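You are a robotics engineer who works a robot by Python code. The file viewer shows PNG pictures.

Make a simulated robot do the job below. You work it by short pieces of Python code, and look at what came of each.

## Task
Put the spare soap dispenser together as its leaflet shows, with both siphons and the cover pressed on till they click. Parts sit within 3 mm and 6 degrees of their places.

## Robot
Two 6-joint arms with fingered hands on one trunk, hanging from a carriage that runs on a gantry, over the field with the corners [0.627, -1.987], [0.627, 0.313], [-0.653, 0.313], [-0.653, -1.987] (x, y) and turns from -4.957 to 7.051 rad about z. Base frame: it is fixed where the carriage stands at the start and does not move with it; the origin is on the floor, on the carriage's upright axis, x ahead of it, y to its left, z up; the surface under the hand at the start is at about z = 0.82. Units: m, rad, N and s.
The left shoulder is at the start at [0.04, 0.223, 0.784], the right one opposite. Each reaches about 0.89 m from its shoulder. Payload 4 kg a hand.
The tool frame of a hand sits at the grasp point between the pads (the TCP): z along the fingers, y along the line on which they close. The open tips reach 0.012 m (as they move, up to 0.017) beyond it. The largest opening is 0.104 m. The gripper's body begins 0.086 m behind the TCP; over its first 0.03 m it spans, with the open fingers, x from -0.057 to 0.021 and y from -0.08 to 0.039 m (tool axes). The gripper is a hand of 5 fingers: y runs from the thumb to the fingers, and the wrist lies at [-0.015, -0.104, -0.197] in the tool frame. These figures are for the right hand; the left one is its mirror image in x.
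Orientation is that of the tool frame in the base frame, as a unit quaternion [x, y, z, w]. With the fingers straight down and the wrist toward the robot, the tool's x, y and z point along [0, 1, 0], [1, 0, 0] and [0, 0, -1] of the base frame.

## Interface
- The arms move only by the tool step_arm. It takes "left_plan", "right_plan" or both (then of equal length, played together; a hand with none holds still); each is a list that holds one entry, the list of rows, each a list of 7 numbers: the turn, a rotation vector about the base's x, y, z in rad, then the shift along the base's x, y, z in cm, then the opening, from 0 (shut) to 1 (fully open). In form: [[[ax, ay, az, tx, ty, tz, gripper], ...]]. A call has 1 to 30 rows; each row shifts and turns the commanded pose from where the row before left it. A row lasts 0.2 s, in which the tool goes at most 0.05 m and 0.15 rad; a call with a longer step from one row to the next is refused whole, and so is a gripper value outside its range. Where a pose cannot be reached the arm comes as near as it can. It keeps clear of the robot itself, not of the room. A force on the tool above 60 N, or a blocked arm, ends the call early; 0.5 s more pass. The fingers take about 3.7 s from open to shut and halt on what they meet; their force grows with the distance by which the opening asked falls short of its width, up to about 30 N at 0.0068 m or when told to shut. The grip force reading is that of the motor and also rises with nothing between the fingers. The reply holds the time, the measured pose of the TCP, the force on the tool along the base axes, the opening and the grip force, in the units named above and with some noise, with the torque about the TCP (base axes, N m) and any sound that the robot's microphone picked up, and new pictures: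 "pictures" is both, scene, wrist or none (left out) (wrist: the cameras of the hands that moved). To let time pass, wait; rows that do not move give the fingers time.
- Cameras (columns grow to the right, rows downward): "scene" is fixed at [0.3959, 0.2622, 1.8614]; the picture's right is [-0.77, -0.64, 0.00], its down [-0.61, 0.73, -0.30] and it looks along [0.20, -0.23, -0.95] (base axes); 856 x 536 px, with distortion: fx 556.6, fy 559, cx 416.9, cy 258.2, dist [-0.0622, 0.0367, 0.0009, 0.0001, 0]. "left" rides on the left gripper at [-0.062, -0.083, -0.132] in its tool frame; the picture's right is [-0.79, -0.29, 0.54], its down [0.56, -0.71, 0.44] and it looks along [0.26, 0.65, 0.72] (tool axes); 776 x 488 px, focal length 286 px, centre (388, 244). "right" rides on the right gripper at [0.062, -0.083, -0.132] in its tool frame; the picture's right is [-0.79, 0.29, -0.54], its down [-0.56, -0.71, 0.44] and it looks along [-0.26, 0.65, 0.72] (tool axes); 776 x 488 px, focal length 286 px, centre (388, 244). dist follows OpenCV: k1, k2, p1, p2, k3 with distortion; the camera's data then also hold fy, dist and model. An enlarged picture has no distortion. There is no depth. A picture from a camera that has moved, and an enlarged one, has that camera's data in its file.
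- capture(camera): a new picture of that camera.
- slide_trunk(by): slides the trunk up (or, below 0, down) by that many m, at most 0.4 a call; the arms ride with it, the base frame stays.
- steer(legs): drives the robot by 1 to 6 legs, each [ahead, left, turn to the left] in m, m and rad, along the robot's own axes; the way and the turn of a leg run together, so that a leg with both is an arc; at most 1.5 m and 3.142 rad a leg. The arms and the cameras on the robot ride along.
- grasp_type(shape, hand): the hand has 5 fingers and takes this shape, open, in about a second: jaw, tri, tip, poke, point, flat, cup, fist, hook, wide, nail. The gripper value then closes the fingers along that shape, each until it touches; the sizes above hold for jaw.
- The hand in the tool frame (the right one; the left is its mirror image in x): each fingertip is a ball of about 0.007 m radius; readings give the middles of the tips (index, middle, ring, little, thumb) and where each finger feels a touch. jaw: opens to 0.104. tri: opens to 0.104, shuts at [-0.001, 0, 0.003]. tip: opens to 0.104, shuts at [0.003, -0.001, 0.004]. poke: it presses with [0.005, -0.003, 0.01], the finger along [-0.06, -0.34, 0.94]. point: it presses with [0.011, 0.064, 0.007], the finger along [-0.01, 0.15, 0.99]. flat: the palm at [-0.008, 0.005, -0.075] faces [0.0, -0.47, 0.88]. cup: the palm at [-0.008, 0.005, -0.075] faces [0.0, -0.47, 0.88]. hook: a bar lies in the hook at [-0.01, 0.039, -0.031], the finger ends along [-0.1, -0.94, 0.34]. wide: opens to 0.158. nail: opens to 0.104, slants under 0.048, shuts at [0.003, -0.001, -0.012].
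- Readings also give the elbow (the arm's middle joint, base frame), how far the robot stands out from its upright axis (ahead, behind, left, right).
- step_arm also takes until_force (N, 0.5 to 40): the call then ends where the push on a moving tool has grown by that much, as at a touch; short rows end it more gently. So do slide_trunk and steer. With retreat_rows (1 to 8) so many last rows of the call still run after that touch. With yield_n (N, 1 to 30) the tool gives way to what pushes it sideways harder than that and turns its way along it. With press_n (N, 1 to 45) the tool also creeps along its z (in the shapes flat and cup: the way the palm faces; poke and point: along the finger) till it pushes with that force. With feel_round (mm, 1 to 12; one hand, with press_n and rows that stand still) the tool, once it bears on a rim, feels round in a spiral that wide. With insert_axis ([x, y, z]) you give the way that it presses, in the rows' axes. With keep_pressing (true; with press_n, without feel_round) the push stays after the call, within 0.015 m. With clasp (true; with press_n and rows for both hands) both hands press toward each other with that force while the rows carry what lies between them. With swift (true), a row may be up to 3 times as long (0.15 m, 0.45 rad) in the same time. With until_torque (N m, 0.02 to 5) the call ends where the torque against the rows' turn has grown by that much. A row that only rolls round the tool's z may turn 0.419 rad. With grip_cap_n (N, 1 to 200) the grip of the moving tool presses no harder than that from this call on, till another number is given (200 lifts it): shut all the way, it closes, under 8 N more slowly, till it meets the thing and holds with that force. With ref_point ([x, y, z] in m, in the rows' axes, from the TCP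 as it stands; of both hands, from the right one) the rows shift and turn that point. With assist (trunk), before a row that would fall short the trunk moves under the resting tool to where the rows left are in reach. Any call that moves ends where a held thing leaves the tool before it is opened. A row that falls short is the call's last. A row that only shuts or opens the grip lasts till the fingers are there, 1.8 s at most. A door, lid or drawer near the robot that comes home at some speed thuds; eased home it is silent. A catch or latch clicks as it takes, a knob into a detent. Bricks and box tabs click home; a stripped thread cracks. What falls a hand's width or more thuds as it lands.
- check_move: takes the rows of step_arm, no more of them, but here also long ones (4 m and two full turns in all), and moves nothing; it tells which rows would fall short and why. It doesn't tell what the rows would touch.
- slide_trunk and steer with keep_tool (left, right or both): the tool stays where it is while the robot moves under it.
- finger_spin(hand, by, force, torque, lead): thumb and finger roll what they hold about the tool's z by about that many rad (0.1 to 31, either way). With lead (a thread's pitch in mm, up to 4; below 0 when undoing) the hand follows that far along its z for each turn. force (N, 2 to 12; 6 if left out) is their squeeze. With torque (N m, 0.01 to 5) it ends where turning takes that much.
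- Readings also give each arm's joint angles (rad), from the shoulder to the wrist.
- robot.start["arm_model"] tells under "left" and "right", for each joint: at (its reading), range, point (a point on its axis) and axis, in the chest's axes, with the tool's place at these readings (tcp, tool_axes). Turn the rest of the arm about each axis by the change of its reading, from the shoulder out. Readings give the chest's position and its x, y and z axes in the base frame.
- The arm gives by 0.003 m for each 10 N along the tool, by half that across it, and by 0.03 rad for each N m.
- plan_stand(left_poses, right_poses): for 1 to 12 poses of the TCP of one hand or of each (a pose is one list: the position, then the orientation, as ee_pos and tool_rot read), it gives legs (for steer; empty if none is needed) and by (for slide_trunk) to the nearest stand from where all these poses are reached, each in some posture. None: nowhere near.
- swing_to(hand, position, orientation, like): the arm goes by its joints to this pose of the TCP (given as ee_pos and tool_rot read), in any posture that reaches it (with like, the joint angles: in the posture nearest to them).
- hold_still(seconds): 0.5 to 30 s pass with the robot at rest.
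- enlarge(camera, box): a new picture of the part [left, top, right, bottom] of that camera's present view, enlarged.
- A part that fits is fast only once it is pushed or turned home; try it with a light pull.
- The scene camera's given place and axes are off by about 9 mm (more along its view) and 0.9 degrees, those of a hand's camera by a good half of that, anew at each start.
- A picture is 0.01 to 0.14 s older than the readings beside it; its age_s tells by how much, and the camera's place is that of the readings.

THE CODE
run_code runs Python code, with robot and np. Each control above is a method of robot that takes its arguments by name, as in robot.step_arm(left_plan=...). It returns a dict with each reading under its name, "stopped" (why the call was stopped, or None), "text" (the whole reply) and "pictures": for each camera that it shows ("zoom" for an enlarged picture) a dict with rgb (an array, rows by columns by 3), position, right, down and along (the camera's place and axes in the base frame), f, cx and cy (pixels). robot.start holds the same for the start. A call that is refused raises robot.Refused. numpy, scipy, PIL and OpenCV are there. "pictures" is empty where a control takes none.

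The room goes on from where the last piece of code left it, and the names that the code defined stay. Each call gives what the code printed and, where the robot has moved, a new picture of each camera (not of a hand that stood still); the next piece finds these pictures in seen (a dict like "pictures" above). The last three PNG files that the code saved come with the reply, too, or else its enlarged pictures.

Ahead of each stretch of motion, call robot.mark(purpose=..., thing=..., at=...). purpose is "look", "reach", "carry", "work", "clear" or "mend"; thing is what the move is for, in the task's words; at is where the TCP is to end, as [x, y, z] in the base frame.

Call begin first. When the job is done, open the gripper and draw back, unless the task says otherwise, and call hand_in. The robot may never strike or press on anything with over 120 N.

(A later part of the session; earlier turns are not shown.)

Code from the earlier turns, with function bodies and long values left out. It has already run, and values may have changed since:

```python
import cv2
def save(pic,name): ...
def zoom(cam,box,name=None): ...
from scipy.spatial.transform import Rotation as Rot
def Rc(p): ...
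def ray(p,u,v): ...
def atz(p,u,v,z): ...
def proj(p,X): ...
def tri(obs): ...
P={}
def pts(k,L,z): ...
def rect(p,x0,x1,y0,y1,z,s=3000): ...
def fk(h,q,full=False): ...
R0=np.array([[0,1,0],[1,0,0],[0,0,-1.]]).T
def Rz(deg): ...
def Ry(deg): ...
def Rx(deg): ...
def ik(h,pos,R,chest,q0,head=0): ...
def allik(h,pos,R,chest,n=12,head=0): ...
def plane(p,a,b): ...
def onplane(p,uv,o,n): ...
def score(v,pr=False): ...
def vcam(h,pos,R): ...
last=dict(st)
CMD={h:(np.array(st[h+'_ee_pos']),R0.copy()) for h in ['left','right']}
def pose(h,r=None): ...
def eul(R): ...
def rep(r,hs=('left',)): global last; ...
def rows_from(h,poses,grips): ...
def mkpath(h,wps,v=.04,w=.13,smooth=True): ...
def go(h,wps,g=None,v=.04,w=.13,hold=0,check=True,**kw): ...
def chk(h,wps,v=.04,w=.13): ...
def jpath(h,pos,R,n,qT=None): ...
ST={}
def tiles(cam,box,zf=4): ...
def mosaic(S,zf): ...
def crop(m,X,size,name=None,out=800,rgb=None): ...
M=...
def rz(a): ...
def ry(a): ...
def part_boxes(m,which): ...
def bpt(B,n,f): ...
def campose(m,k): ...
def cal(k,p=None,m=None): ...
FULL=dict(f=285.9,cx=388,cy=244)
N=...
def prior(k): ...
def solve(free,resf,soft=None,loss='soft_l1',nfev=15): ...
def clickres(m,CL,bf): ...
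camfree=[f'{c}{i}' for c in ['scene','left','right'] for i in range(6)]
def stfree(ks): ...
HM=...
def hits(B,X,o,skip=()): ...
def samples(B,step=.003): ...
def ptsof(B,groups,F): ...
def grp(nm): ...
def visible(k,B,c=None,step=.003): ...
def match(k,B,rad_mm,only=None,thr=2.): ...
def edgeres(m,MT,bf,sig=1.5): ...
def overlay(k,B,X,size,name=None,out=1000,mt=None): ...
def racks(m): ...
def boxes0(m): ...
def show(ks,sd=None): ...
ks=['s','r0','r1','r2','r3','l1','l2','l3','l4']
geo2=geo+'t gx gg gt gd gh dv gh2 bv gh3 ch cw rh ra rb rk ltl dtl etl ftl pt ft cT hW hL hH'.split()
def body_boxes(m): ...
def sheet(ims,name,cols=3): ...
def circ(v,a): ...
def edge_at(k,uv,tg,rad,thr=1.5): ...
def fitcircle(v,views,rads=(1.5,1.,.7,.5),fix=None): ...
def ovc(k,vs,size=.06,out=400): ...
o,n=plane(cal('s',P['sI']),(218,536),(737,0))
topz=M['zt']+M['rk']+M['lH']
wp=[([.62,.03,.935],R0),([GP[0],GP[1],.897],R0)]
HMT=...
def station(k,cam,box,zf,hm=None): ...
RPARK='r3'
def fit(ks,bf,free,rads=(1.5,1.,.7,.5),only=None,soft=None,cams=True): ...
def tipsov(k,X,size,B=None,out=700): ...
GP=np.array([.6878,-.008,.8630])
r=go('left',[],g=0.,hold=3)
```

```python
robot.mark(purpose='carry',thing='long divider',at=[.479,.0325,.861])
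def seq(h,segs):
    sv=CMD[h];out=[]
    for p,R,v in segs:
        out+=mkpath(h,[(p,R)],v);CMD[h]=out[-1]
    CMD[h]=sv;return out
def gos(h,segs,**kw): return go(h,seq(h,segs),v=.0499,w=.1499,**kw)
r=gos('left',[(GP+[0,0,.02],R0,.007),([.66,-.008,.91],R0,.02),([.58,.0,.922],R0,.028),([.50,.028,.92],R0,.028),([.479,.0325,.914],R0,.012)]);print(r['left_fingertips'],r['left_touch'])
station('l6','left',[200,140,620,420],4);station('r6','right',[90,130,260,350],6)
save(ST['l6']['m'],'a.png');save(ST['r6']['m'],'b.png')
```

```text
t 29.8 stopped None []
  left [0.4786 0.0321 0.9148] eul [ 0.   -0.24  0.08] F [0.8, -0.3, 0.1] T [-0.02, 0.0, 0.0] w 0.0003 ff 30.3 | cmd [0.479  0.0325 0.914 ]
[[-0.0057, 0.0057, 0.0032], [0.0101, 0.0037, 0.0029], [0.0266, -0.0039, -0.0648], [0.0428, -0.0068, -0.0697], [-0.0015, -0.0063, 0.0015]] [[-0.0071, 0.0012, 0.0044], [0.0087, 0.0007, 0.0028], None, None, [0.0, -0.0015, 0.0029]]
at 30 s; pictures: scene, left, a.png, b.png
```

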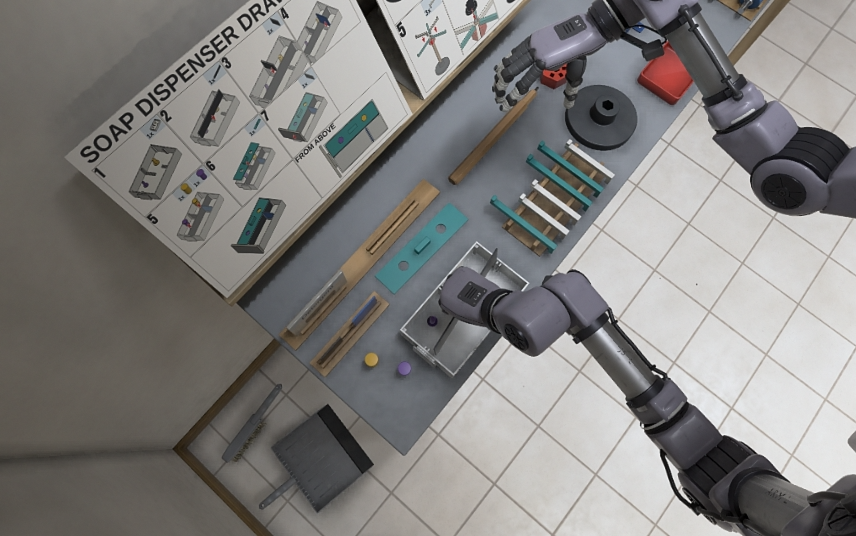

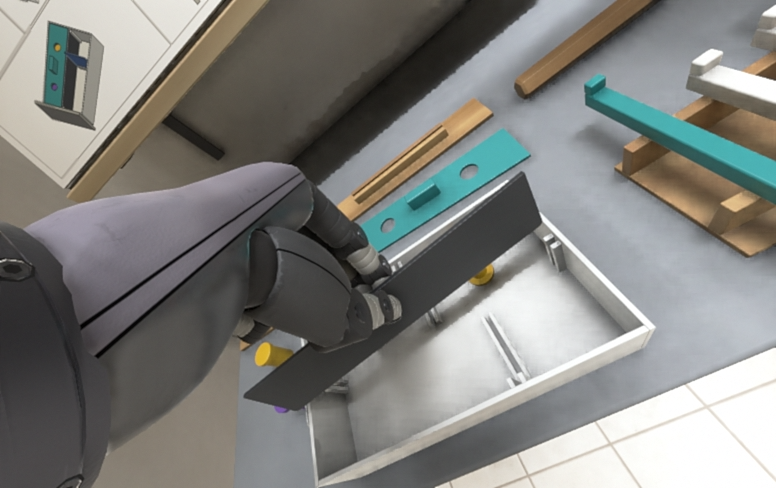

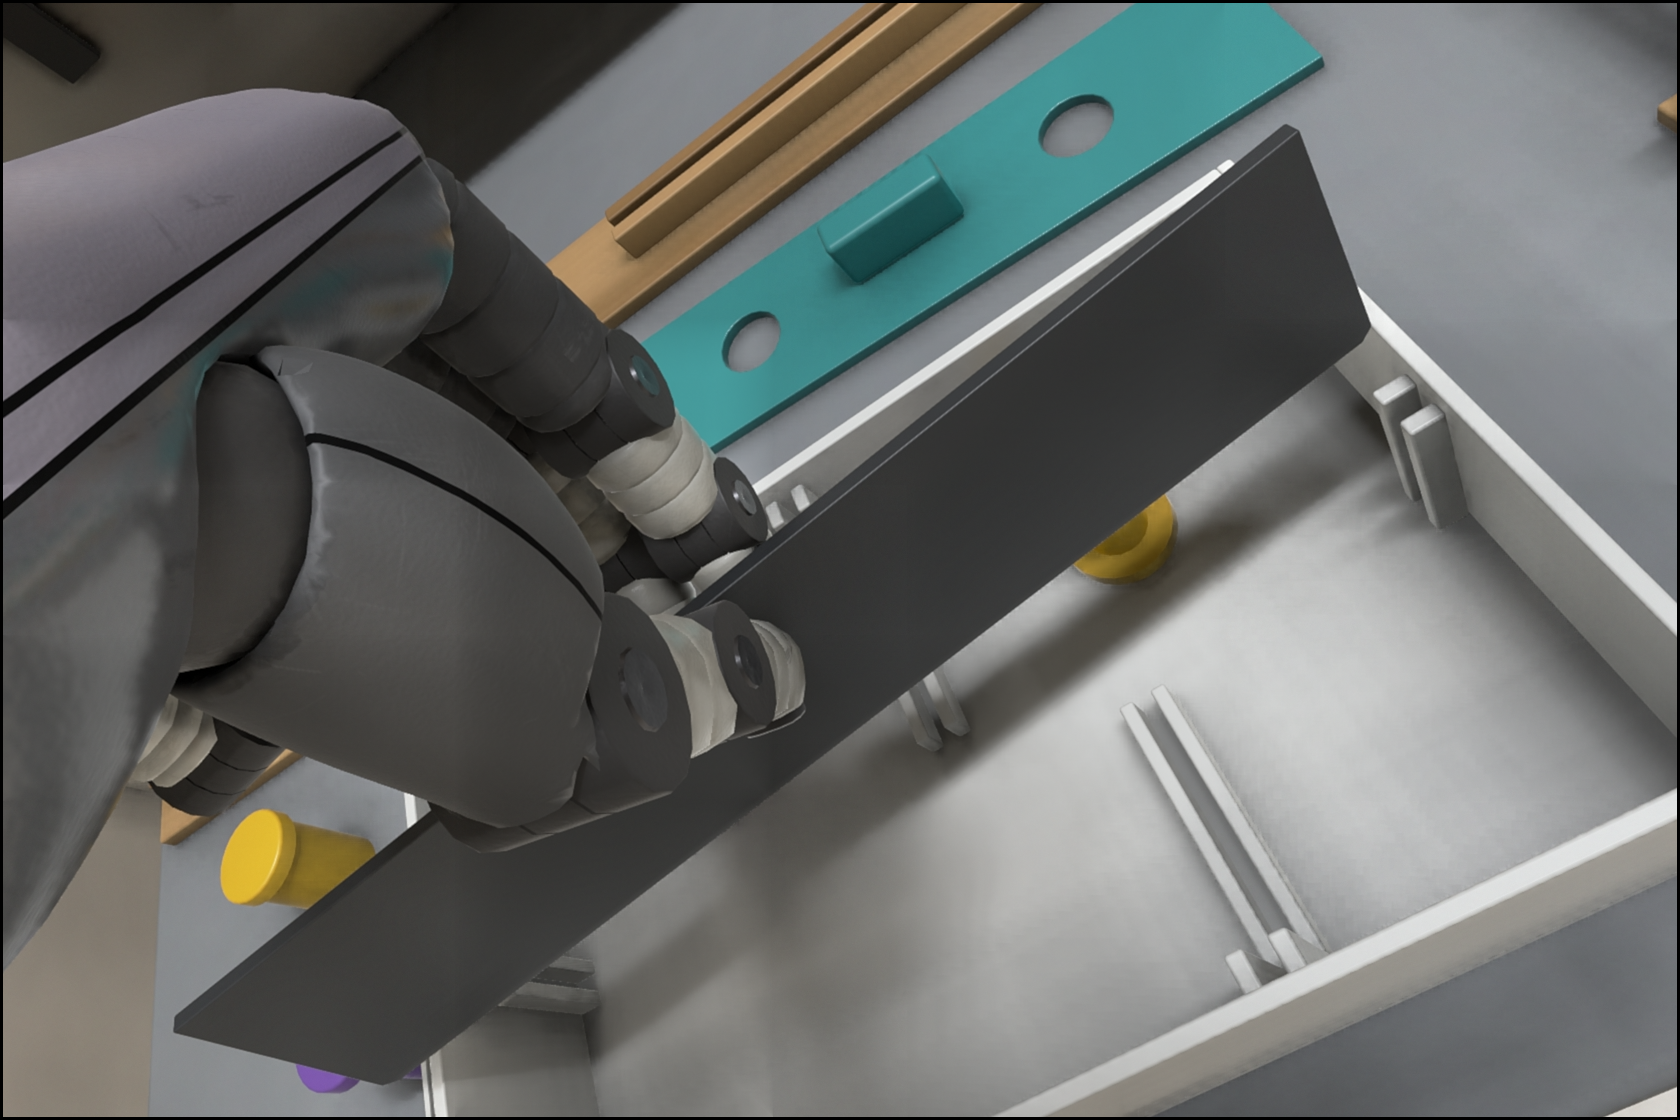

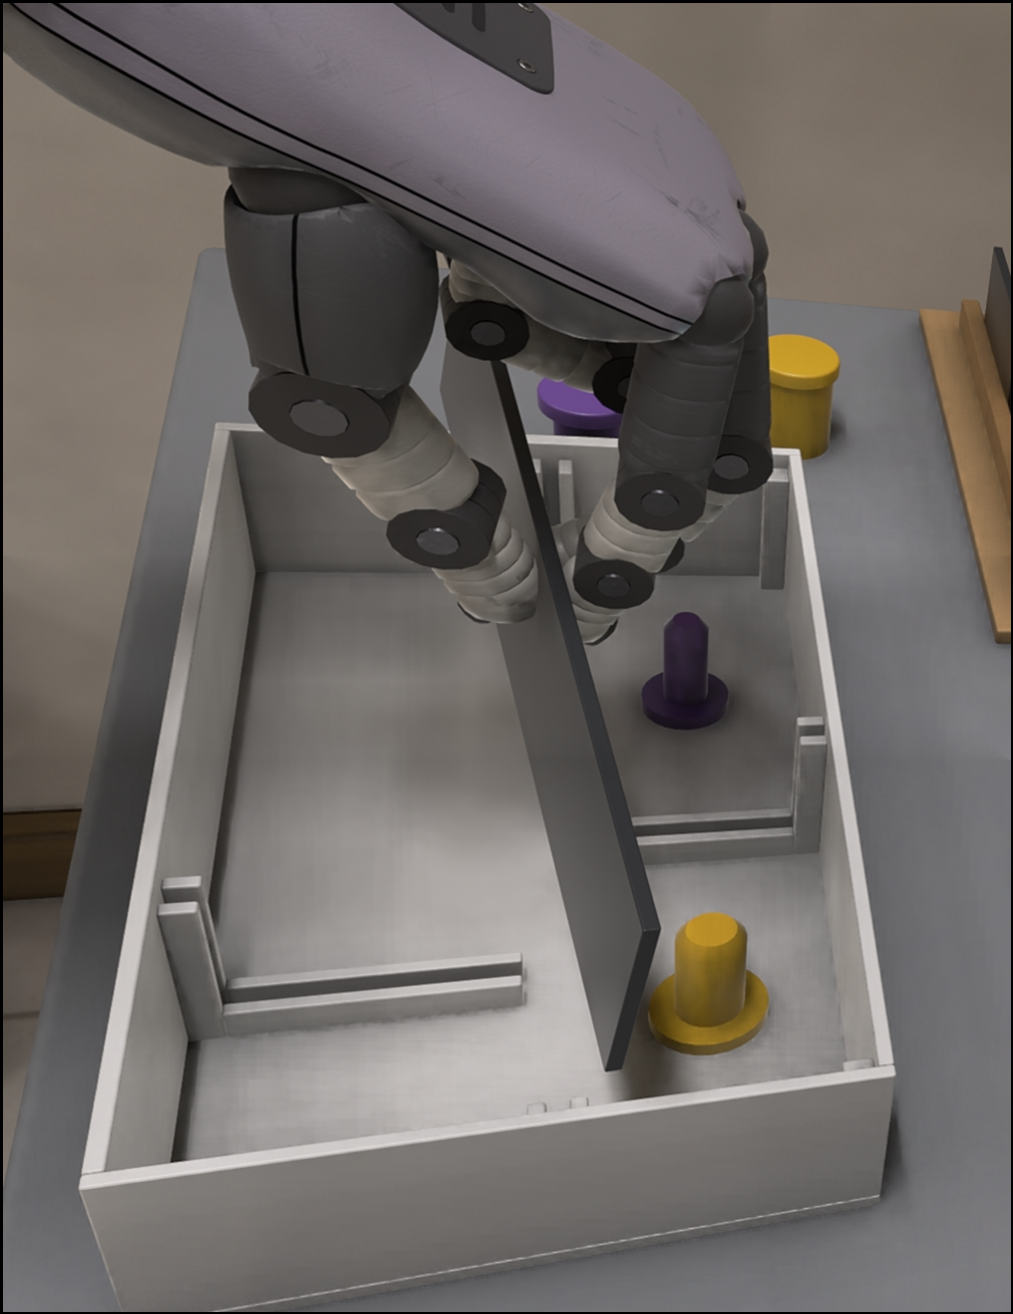

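```python
HMS=np.array([(0,215),(70,200),(260,155),(310,160),(397,262),(385,285),(407,298),(405,325),(372,344),(320,357),(265,335),(245,350),(110,460),(100,488),(0,488)],np.float32)
HELD=dict(k='l',R=np.eye(3));REST='defc';PLACED={}
def heldpose(m): return np.array([m['ox'],m['oy'],m['oz']]),Rot.from_rotvec([m['oa'],m['ob'],m['oc']]).as_matrix()@HELD['R']
def boxes1(m):
    B={**body_boxes(m),**part_boxes(m,REST)};k=HELD['k']
    bo=np.array([m['bx'],m['by'],m['zt']]);bR=rz(m['bth'])
    for n,(o,R,lo,hi) in PLACED.items(): B[n]=(bo+bR@o,bR@R,lo,hi)
    if k:
        o,R=heldpose(m)
        for n,b in part_boxes(m,k).items(): B[n]=(o,R,b[2],b[3])
    return B
OP=['ox','oy','oz','oa','ob','oc']
M.update(ox=.479,oy=.032,oz=.878,oa=0.,ob=0.,oc=.1)
N['lm0x']=('l',(.5,0,0))
cl=[('l6',ST['l6']['m'],dict(lm=(1291,127),lm0=(1371,335),lp=(174,1025),lp0=(385,1085))),('r6',ST['r6']['m'],dict(lm=(651,931),lm0x=(614,1070),lp0=(440,402)))]
solve(OP,lambda m:clickres(m,cl,boxes1));show(OP);print(clickres(M,cl,boxes1))
ST['l6']['hm']=[HMS]
def hand_occ(k):
    # rough outline of the left hand as another camera sees it
    p,R=ST[k]['lh'];c=cal(k);c.update(FULL if ST[k]['cam']!='scene' else dict(f=556.6,cx=416.9,cy=258.2));t=ST[k]['tips'];out=[]
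    cube=np.array([[a,b,d] for a in(-1,1) for b in(-1,1) for d in(-1,1)])
    for grp_ in [[(t[4],.006),([0,-.035,-.04],.012),([0,-.045,-.09],.02)],[(t[0],.006),(t[1],.006),([-.012,.022,-.028],.009),([.012,.032,-.028],.009),([-.012,.025,-.08],.012),([.012,.028,-.08],.012)],[([-.012,.025,-.085],.012),([.05,.02,-.085],.012),([.05,.015,-.045],.01),([.015,-.104,-.197],.045)]]:
        X=np.vstack([np.array(a)+cube*r_ for a,r_ in grp_])@R.T+p
        out.append(cv2.convexHull(proj(c,X).astype(np.float32))[:,0])
    ST[k]['hm']=out+([HM['right']] if ST[k]['cam']=='right' else [])
hand_occ('r6')
mt=fit(['l6','r6'],boxes1,OP,(2,1.5,1,.7,.5))
B=boxes1(M);sheet([overlay('l6',B,[.479,.0,.88],.3,None,900)['ov'],overlay('r6',B,[.479,.0,.88],.3,None,900)['ov']],'a.png',2)
```

```text
ox=474.80 oy=34.71 oz=880.69 oa=35.35 ob=133.41 oc=140.31
[ 2.436   2.3199  2.3212  0.3312  0.4345  0.3193  4.7118  1.0288  2.4447 -4.8545  2.0365  0.6779  2.5906 -8.0722]
fit [('l6', 566, 0.23), ('r6', 578, 0.34)]
ox=473.94(0.03) oy=33.06(0.04) oz=880.04(0.06) oa=32.01(0.62) ob=136.56(0.88) oc=139.85(0.32) l6_0=1.86(0.10) l6_1=0.33(0.07) l6_2=-0.33(0.04) l6_3=0.63(0.26) l6_4=1.07(0.38) l6_5=-0.34(0.30) r6_0=0.37(0.16) r6_1=0.93(0.16) r6_2=-0.92(0.12) r6_3=-1.07(0.30) r6_4=-0.08(0.35) r6_5=-0.46(0.36)
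at 30 s; pictures: a.png
```

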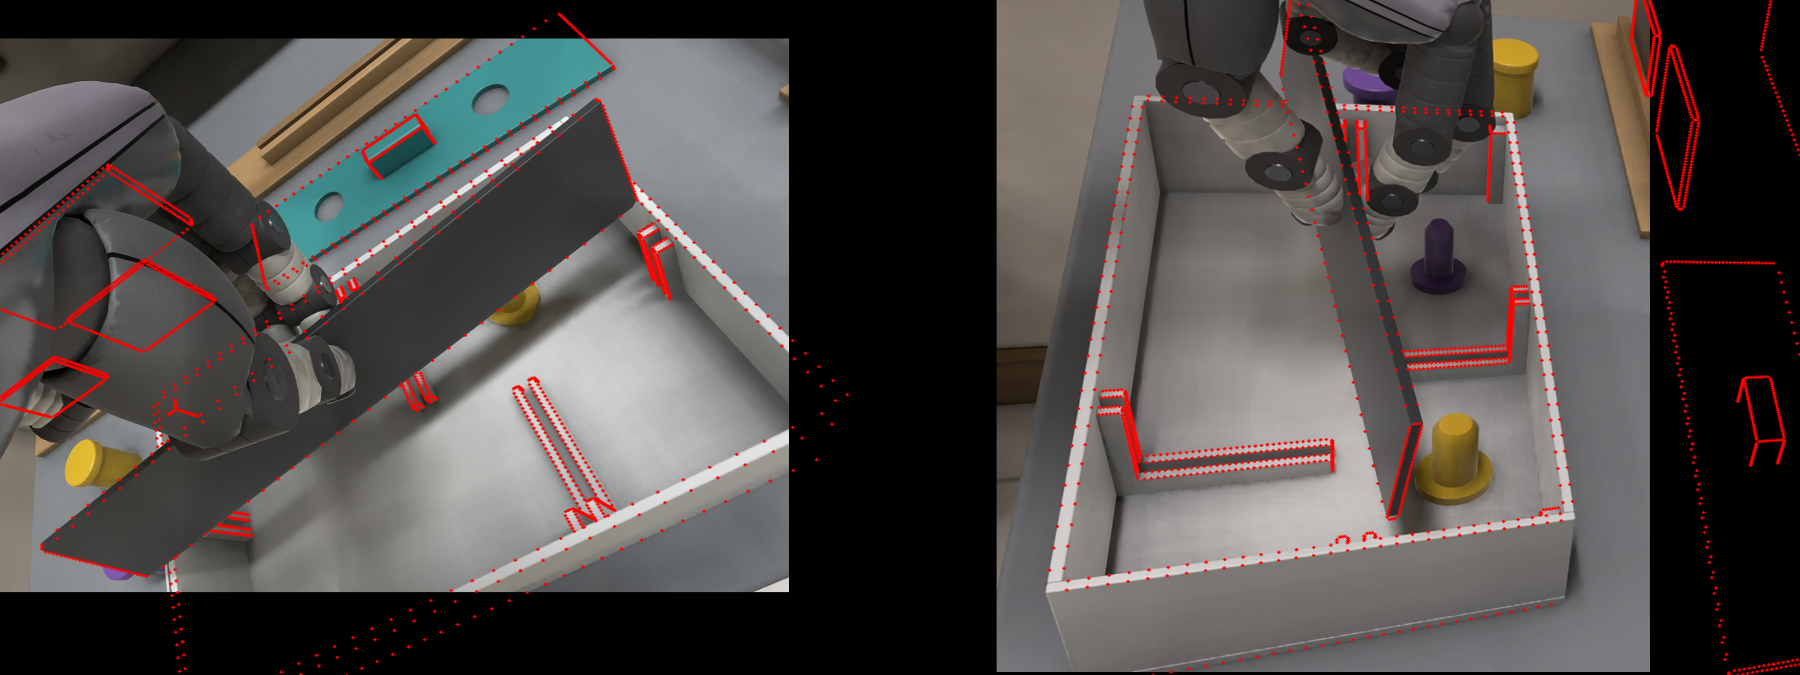

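```python
def bodyT(): return np.array([M['bx'],M['by'],M['zt']]),rz(M['bth'])
def cmd_for(tp,tR,h='left'):
    bo,bR=bodyT();o,R=heldpose(M);dR=bR@tR@R.T;p,Rh=CMD[h];pm=pose(h)[0]
    return bo+bR@np.array(tp)+dR@(pm-o)+(p-pm),dR@Rh
def err(tp,tR):
    bo,bR=bodyT();o,R=heldpose(M);e=bR.T@(o-bo)-tp;a=Rot.from_matrix(bR.T@R@tR.T).as_rotvec()
    print('ERR mm',(e*1000).round(2),'deg',np.degrees(a).round(2));return e,a
INH={}
def remember():
    p,R=pose('left');o,Ro=heldpose(M);INH.update(o=R.T@(o-p),R=R.T@Ro)
    print('in hand',INH['o']*1000,np.degrees(Rot.from_matrix(R0@INH['R']).as_rotvec()))
def predict():
    p,R=pose('left');M.update(zip(OP,[*(p+R@INH['o']),*Rot.from_matrix(R@INH['R']@HELD['R'].T).as_rotvec()]))
cnt=[6]
def measure(lbox,rbox,X,size,extra=[],rads=(2.5,1.5,1,.7,.5),pic=True):
    cnt[0]+=1;l,r_=f'l{cnt[0]}',f'r{cnt[0]}'
    station(l,'left',lbox,4,[HMS]);station(r_,'right',rbox,6);hand_occ(r_)
    if HELD['k']: predict()
    mt=fit([l,r_],boxes1,(OP if HELD['k'] else [])+extra,rads)
    if HELD['k']: remember()
    B=boxes1(M);sheet([overlay(k,B,X,size,None,800)['ov'] for k in (l,r_)],'a.png',2)
    return l,r_
remember();TL=np.array([.004,0,.0044])
tgt=cmd_for(TL+[0,0,.048],np.eye(3));print(tgt[0],eul(tgt[1]))
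r=go('left',[tgt],v=.005,w=.05,hold=1);print(r['left_fingertips'])
measure([230,160,670,480],[90,130,260,350],[.479,0,.87],.28);err(TL,np.eye(3))
```

```text
in hand [ 0.9077 -4.8106 34.738 ] [1.7706 8.0726 8.0035]
[0.4798 0.0331 0.9068] [-8.3156 -7.6629 -2.407 ]
t 31.0 stopped None []
  left [0.4799 0.0333 0.9068] eul [-8.54 -8.04 -2.31] F [0.0, -0.1, -0.8] T [0.02, -0.02, 0.01] w 0.0003 ff 30.0 | cmd [0.4798 0.0331 0.9068]
[[-0.0057, 0.0057, 0.0032], [0.0101, 0.0037, 0.0029], [0.0266, -0.0039, -0.0648], [0.0428, -0.0068, -0.0697], [-0.0015, -0.0063, 0.0015]]
fit [('l7', 608, 0.38), ('r7', 598, 0.34)]
ox=480.96(0.03) oy=33.31(0.04) oz=871.65(0.05) oa=2.70(0.54) ob=6.12(0.95) oc=-2.38(0.35) l7_0=-0.29(0.09) l7_1=-0.27(0.05) l7_2=0.28(0.03) l7_3=-0.98(0.22) l7_4=0.76(0.33) l7_5=-2.24(0.23) r7_0=0.47(0.17) r7_1=0.77(0.16) r7_2=-0.89(0.12) r7_3=-0.60(0.29) r7_4=0.59(0.36) r7_5=-0.87(0.36)
in hand [ 0.8412 -4.0349 34.9224] [1.8234 8.5596 8.2178]
ERR mm [ 1.36  0.49 47.14] deg [ 0.15  0.35 -0.01]
at 31 s; pictures: scene, left, a.png
```

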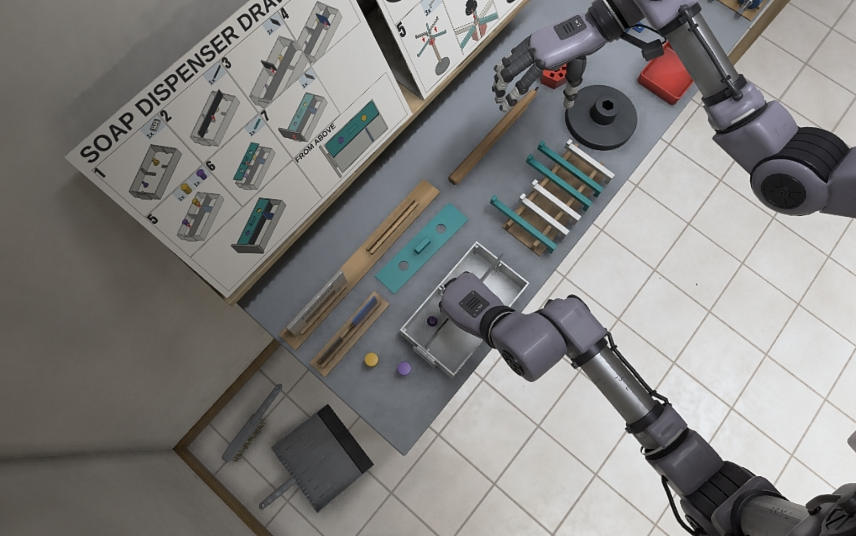

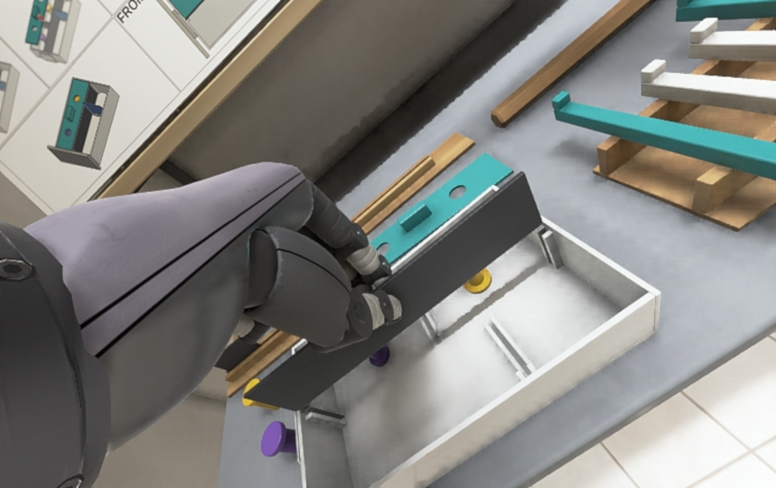

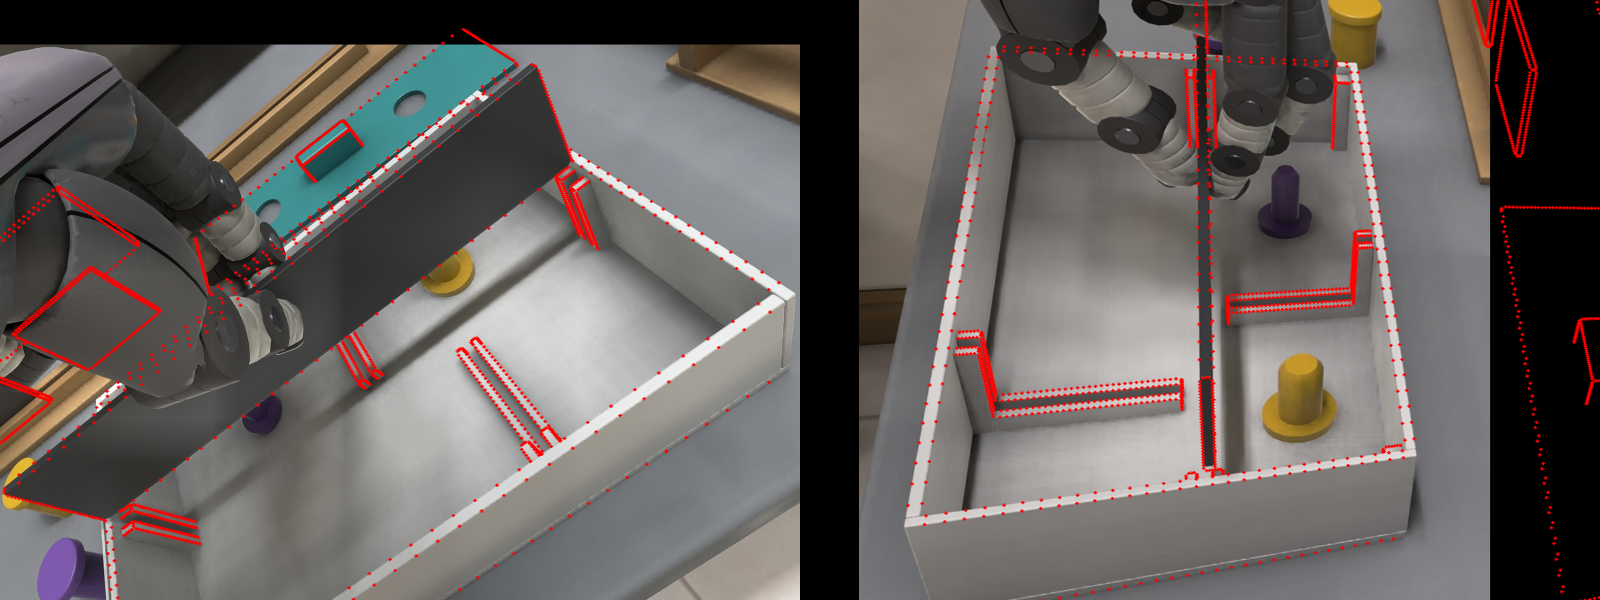

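```python
r=go('left',[cmd_for(TL+[0,0,.0465],np.eye(3)),cmd_for(TL+[0,0,.0415],np.eye(3))],v=.002,until_force=3)
measure([230,160,670,480],[90,130,260,350],[.479,0,.87],.28);err(TL,np.eye(3))
```

```text
t 32.2 stopped None []
  left [0.4793 0.0324 0.9018] eul [-8.53 -7.88 -2.3 ] F [0.4, -0.1, -0.3] T [0.0, 0.0, 0.02] w 0.0003 ff 30.3 | cmd [0.4782 0.0327 0.9011]
fit [('l8', 571, 0.39), ('r8', 559, 0.31)]
ox=479.48(0.05) oy=32.05(0.05) oz=865.10(0.05) oa=11.24(0.74) ob=12.74(1.25) oc=2.72(0.45) l8_0=1.16(0.09) l8_1=1.10(0.05) l8_2=-0.00(0.03) l8_3=-0.73(0.23) l8_4=0.79(0.37) l8_5=0.76(0.25) r8_0=0.32(0.17) r8_1=0.89(0.16) r8_2=-0.93(0.12) r8_3=-0.64(0.30) r8_4=0.64(0.37) r8_5=-0.87(0.37)
in hand [ 0.3934 -4.9637 36.3585] [2.3044 8.8087 8.4819]
ERR mm [-0.11 -0.77 40.59] deg [0.64 0.73 0.28]
at 32 s; pictures: scene, left, a.png
```

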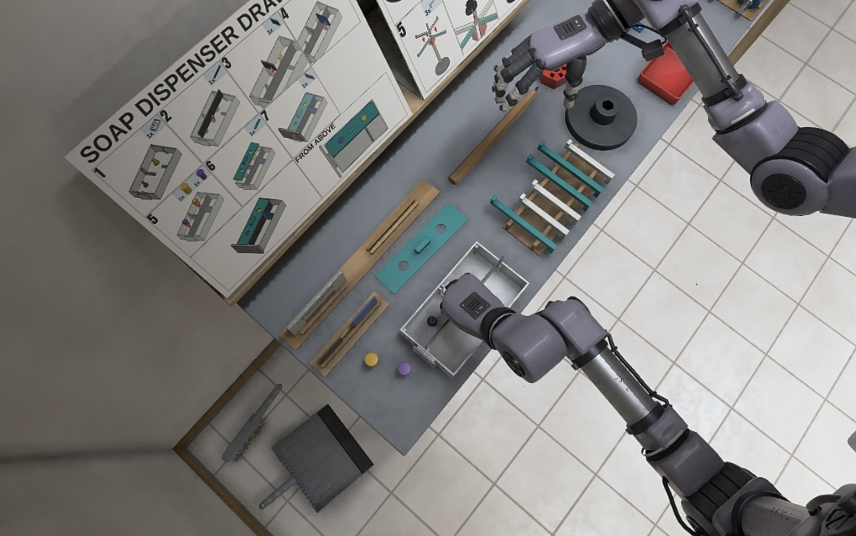

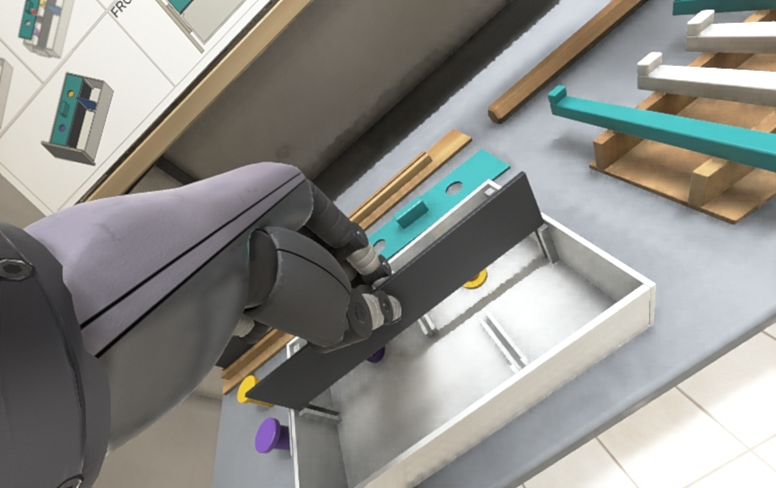

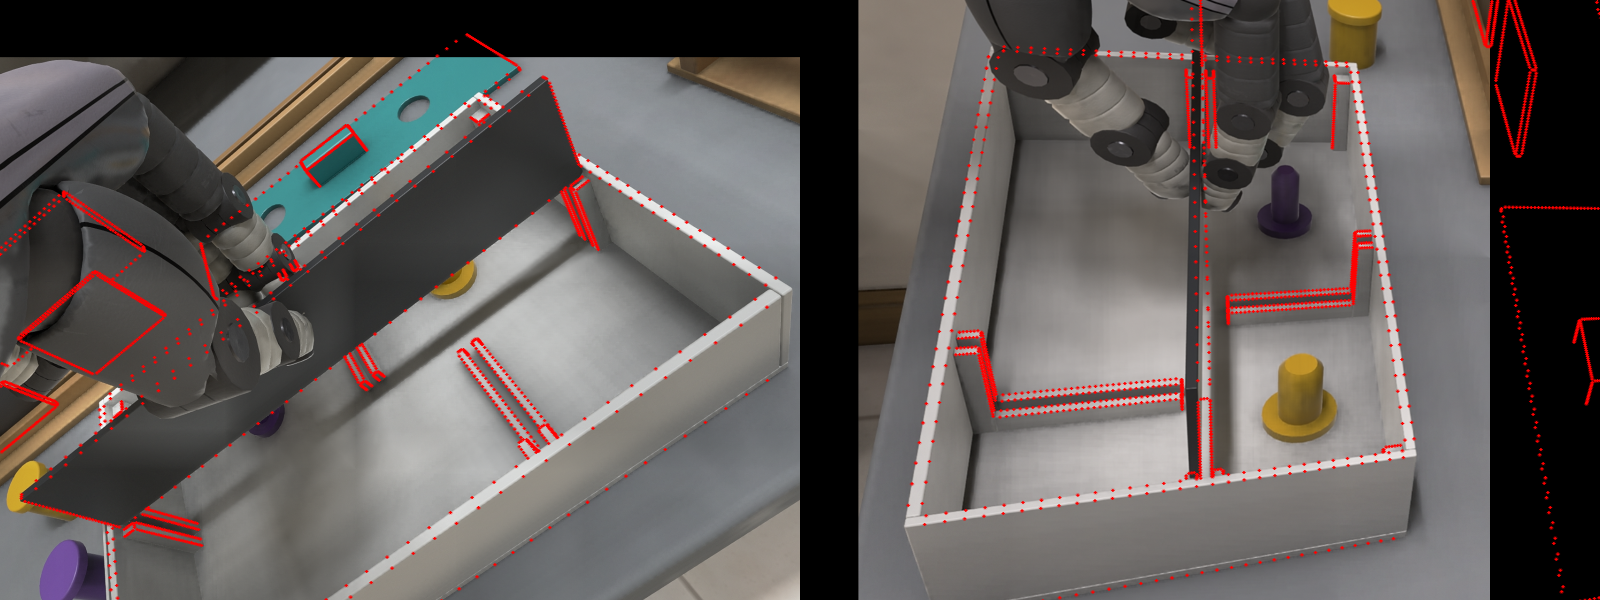

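```python
print(last['left_fingertips'])
def inl(ks,bf,names):
    B=bf(M);s=[]
    for k in ks:
        t=match(k,B,.5,names)
        s.append(0 if not t else float(np.exp(-(edgeres(M,[t],bf,1)/1.)**2).sum()))
    return s
def multifit(ks,starts,bf=None,free=None,names=None):
    bf=bf or boxes1;free=free or OP;names=names or list(part_boxes(M,HELD['k']));base={k:M[k] for k in free};best=None
    for d in starts:
        M.update(base)
        for k,v in d.items(): M[k]+=v
        for rad in (2.,1.4,1.,.7,.5):
            B=bf(M);MT=[t for t in (match(k,B,rad,names) for k in ks) if t]
            solve(free,lambda m:edgeres(m,MT,bf,max(1.,1.5*rad)),loss='cauchy',nfev=6)
        s=inl(ks,bf,names);print('  ',np.round(s),(np.array([M[k] for k in free])*1000).round(1))
        if best is None or sum(s)>best[0]: best=(sum(s),{k:M[k] for k in free})
    M.update(best[1])
predict();multifit(['l8','r8'],[{},{'ox':-.002},{'ox':-.002,'oc':-.015},{'ox':-.003,'oc':-.015,'oa':-.01}])
fit(['l8','r8'],boxes1,OP,(.7,.5));remember();err(TL,np.eye(3))
B=boxes1(M);sheet([overlay('l8',B,[.479,-.07,.875],.1,None,700)['ov'],overlay('l8',B,[.479,.135,.875],.12,None,700)['ov'],overlay('r8',B,[.479,-.07,.885],.09,None,700)['ov'],overlay('r8',B,[.479,.08,.885],.13,None,700)['ov']],'a.png',2)
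```

```text
[[-0.0057, 0.0057, 0.0032], [0.0101, 0.0037, 0.0029], [0.0266, -0.0039, -0.0648], [0.0428, -0.0068, -0.0697], [-0.0015, -0.0063, 0.0015]]
   [61. 19.] [479.5  32.1 865.1  11.2  12.7   2.7]
   [88. 55.] [478.7  32.9 866.1  -7.2   6.8 -14.8]
   [35. 53.] [478.6  33.3 864.7   8.5   8.2 -15.1]
   [39. 17.] [477.9  34.3 865.6  -9.6   2.4 -33.9]
fit [('l8', 574, 0.37), ('r8', 586, 0.3)]
ox=478.71(0.03) oy=32.90(0.04) oz=866.14(0.04) oa=-7.03(0.54) ob=6.89(0.91) oc=-14.67(0.34) l8_0=1.13(0.09) l8_1=1.10(0.05) l8_2=-0.02(0.03) l8_3=-0.70(0.23) l8_4=0.92(0.35) l8_5=0.73(0.24) r8_0=0.41(0.17) r8_1=0.85(0.16) r8_2=-0.91(0.12) r8_3=-0.70(0.29) r8_4=0.49(0.36) r8_5=-0.93(0.36)
in hand [ 1.094  -5.6914 35.1917] [1.2153 8.41   7.5551]
ERR mm [-0.88  0.07 41.63] deg [-0.4   0.39 -0.71]
at 32 s; pictures: a.png
```

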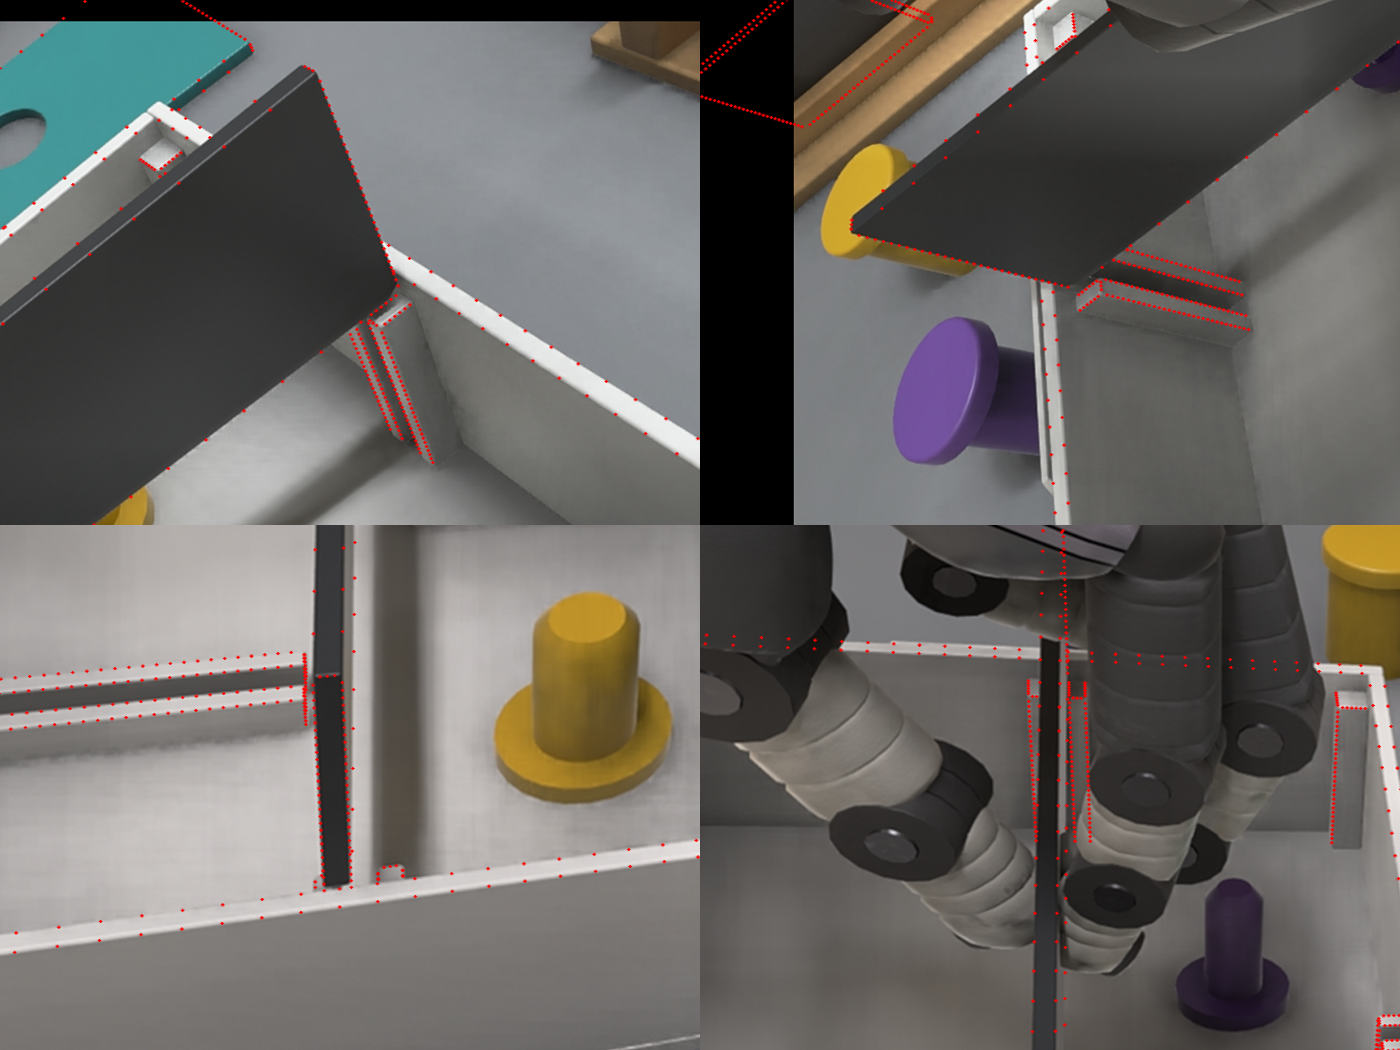

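```python
def camrel(l):
    o,R=campose(M,l);p,Ro=heldpose(M);return R.T@(p-o),R.T@Ro
def measure(lbox,rbox,views,extra=[],starts=None,only=None):
    cnt[0]+=1;l,r_=f'l{cnt[0]}',f'r{cnt[0]}'
    station(l,'left',lbox,4,[HMS]);station(r_,'right',rbox,6);hand_occ(r_)
    predict();names=list(part_boxes(M,HELD['k']))
    stat=[n for n in boxes1(M) if n not in names and n[0] not in 't_']
    fit([l,r_],boxes1,extra,(2.5,1.5,1,.6),only=stat)
    if 'cam' in INH:
        o,R=campose(M,l);M.update(zip(OP,[*(o+R@INH['cam'][0]),*Rot.from_matrix(R@INH['cam'][1]@HELD['R'].T).as_rotvec()]))
    multifit([l,r_],starts or [{},{'oc':.012},{'oc':-.012}])
    fit([l,r_],boxes1,OP+extra,(.7,.5));remember();INH['cam']=camrel(l)
    B=boxes1(M);sheet([overlay(k,B,X,size,None,700)['ov'] for k in (l,r_) for X,size in views],'a.png',2)
    return l,r_
INH['cam']=camrel('l8')
p,R=CMD['left'];r=go('left',[(p+[.0006,0,-.0004],Rz(.55)@R)],hold=1)
VL=[([.479,-.07,.875],.1),([.479,.12,.875],.13)]
measure([230,160,670,480],[90,130,260,350],VL);err(TL,np.eye(3))
```

```text
t 32.8 stopped None []
  left [0.4777 0.0322 0.9012] eul [-7.9  -8.05 -2.43] F [0.8, 0.1, -0.6] T [-0.01, 0.05, -0.05] w 0.0003 ff 30.2 | cmd [0.4788 0.0327 0.9007]
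fit [('l9', 463, 0.41), ('r9', 523, 0.31)]
l9_0=0.18(0.09) l9_1=1.19(0.05) l9_2=1.00(0.03) l9_3=0.03(0.22) l9_4=0.45(0.37) l9_5=-0.06(0.26) r9_0=0.49(0.18) r9_1=0.85(0.16) r9_2=-0.82(0.13) r9_3=-0.84(0.31) r9_4=0.26(0.38) r9_5=-0.76(0.37)
   [87. 43.] [480.3  32.8 865.9  -7.1   5.7  -6.6]
   [87. 43.] [480.3  32.8 865.9  -7.1   5.7  -6.6]
   [87. 43.] [480.3  32.8 865.9  -7.1   5.7  -6.6]
fit [('l9', 579, 0.39), ('r9', 584, 0.31)]
ox=480.34(0.04) oy=32.80(0.04) oz=865.96(0.05) oa=-7.27(0.55) ob=5.68(0.97) oc=-6.68(0.35) l9_0=0.12(0.09) l9_1=1.18(0.05) l9_2=0.99(0.03) l9_3=0.00(0.22) l9_4=0.71(0.35) l9_5=-0.12(0.24) r9_0=0.41(0.17) r9_1=0.83(0.16) r9_2=-0.92(0.12) r9_3=-0.71(0.29) r9_4=0.51(0.36) r9_5=-0.98(0.36)
in hand [ 1.7555 -2.5737 35.2065] [1.4027 8.5009 7.3649]
ERR mm [ 0.75 -0.03 41.45] deg [-0.42  0.32 -0.25]
at 33 s; pictures: scene, a.png
```

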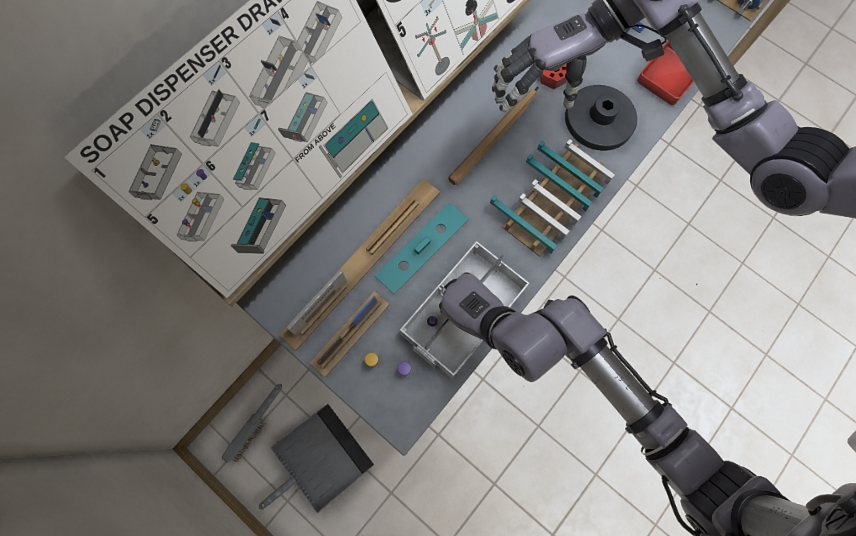

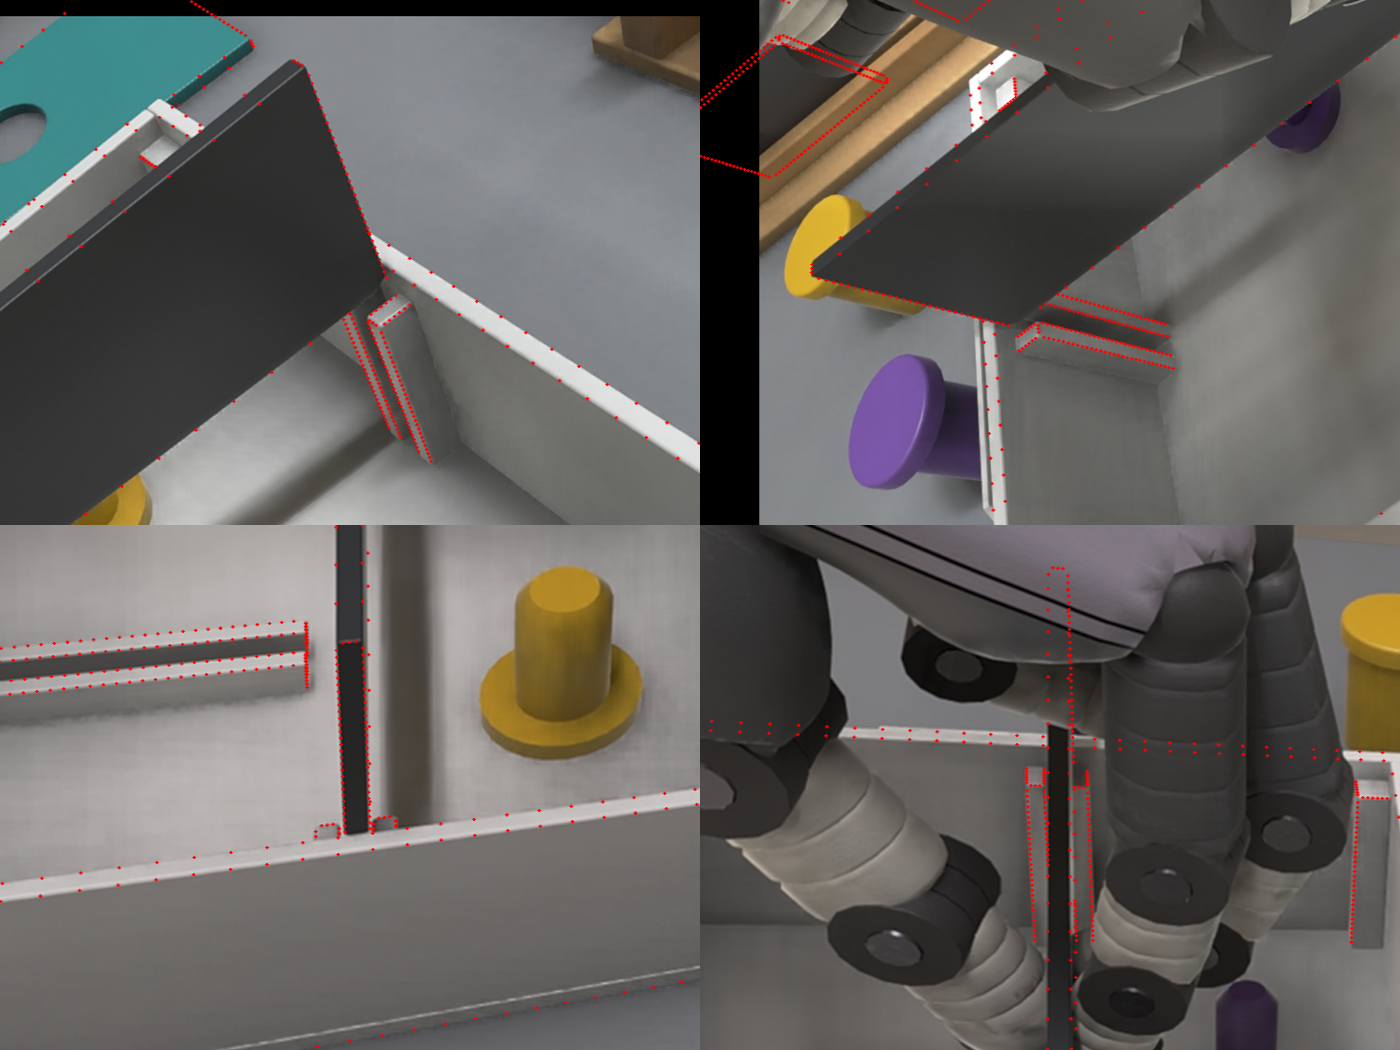

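```python
p,R=CMD['left'];R2=Rx(.3)@Rz(.15)@R
r=go('left',[(p+[-.0002,-.0002,-.006],R2)],v=.0015,until_force=2.5)
print(r['text'].split('\n')[:3])
measure([230,160,670,480],[90,130,260,350],VL,starts=[{}]);err(TL,np.eye(3))
```

```text
t 34.3 stopped None []
  left [0.4788 0.032  0.895 ] eul [-7.9  -8.05 -2.43] F [0.0, 0.7, 0.2] T [0.0, 0.0, 0.0] w 0.0003 ff 30.2 | cmd [0.4786 0.0325 0.8947]
['time_s: 34.3', 'left_ee_pos: [0.4788, 0.032, 0.895]', 'left_tool_rot: [0.751, 0.656, 0.039, 0.062]']
fit [('l10', 452, 0.38), ('r10', 535, 0.31)]
l10_0=0.63(0.09) l10_1=0.80(0.05) l10_2=-0.31(0.03) l10_3=-0.64(0.23) l10_4=0.27(0.36) l10_5=-0.46(0.24) r10_0=0.48(0.18) r10_1=0.86(0.16) r10_2=-0.88(0.12) r10_3=-0.76(0.30) r10_4=0.29(0.38) r10_5=-0.71(0.37)
   [90. 41.] [479.6  32.9 859.7  -6.6   5.5  -4.6]
fit [('l10', 555, 0.38), ('r10', 592, 0.32)]
ox=479.63(0.04) oy=32.91(0.04) oz=859.76(0.04) oa=-6.67(0.54) ob=5.53(0.97) oc=-4.75(0.35) l10_0=0.57(0.09) l10_1=0.80(0.05) l10_2=-0.31(0.03) l10_3=-0.62(0.23) l10_4=0.53(0.35) l10_5=-0.42(0.23) r10_0=0.43(0.17) r10_1=0.82(0.16) r10_2=-0.92(0.12) r10_3=-0.70(0.29) r10_4=0.43(0.36) r10_5=-0.91(0.36)
in hand [ 1.822  -4.3912 34.9437] [1.4455 8.4928 7.4729]
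ERR mm [ 0.04  0.09 35.25] deg [-0.38  0.32 -0.14]
at 34 s; pictures: scene, left, a.png
```

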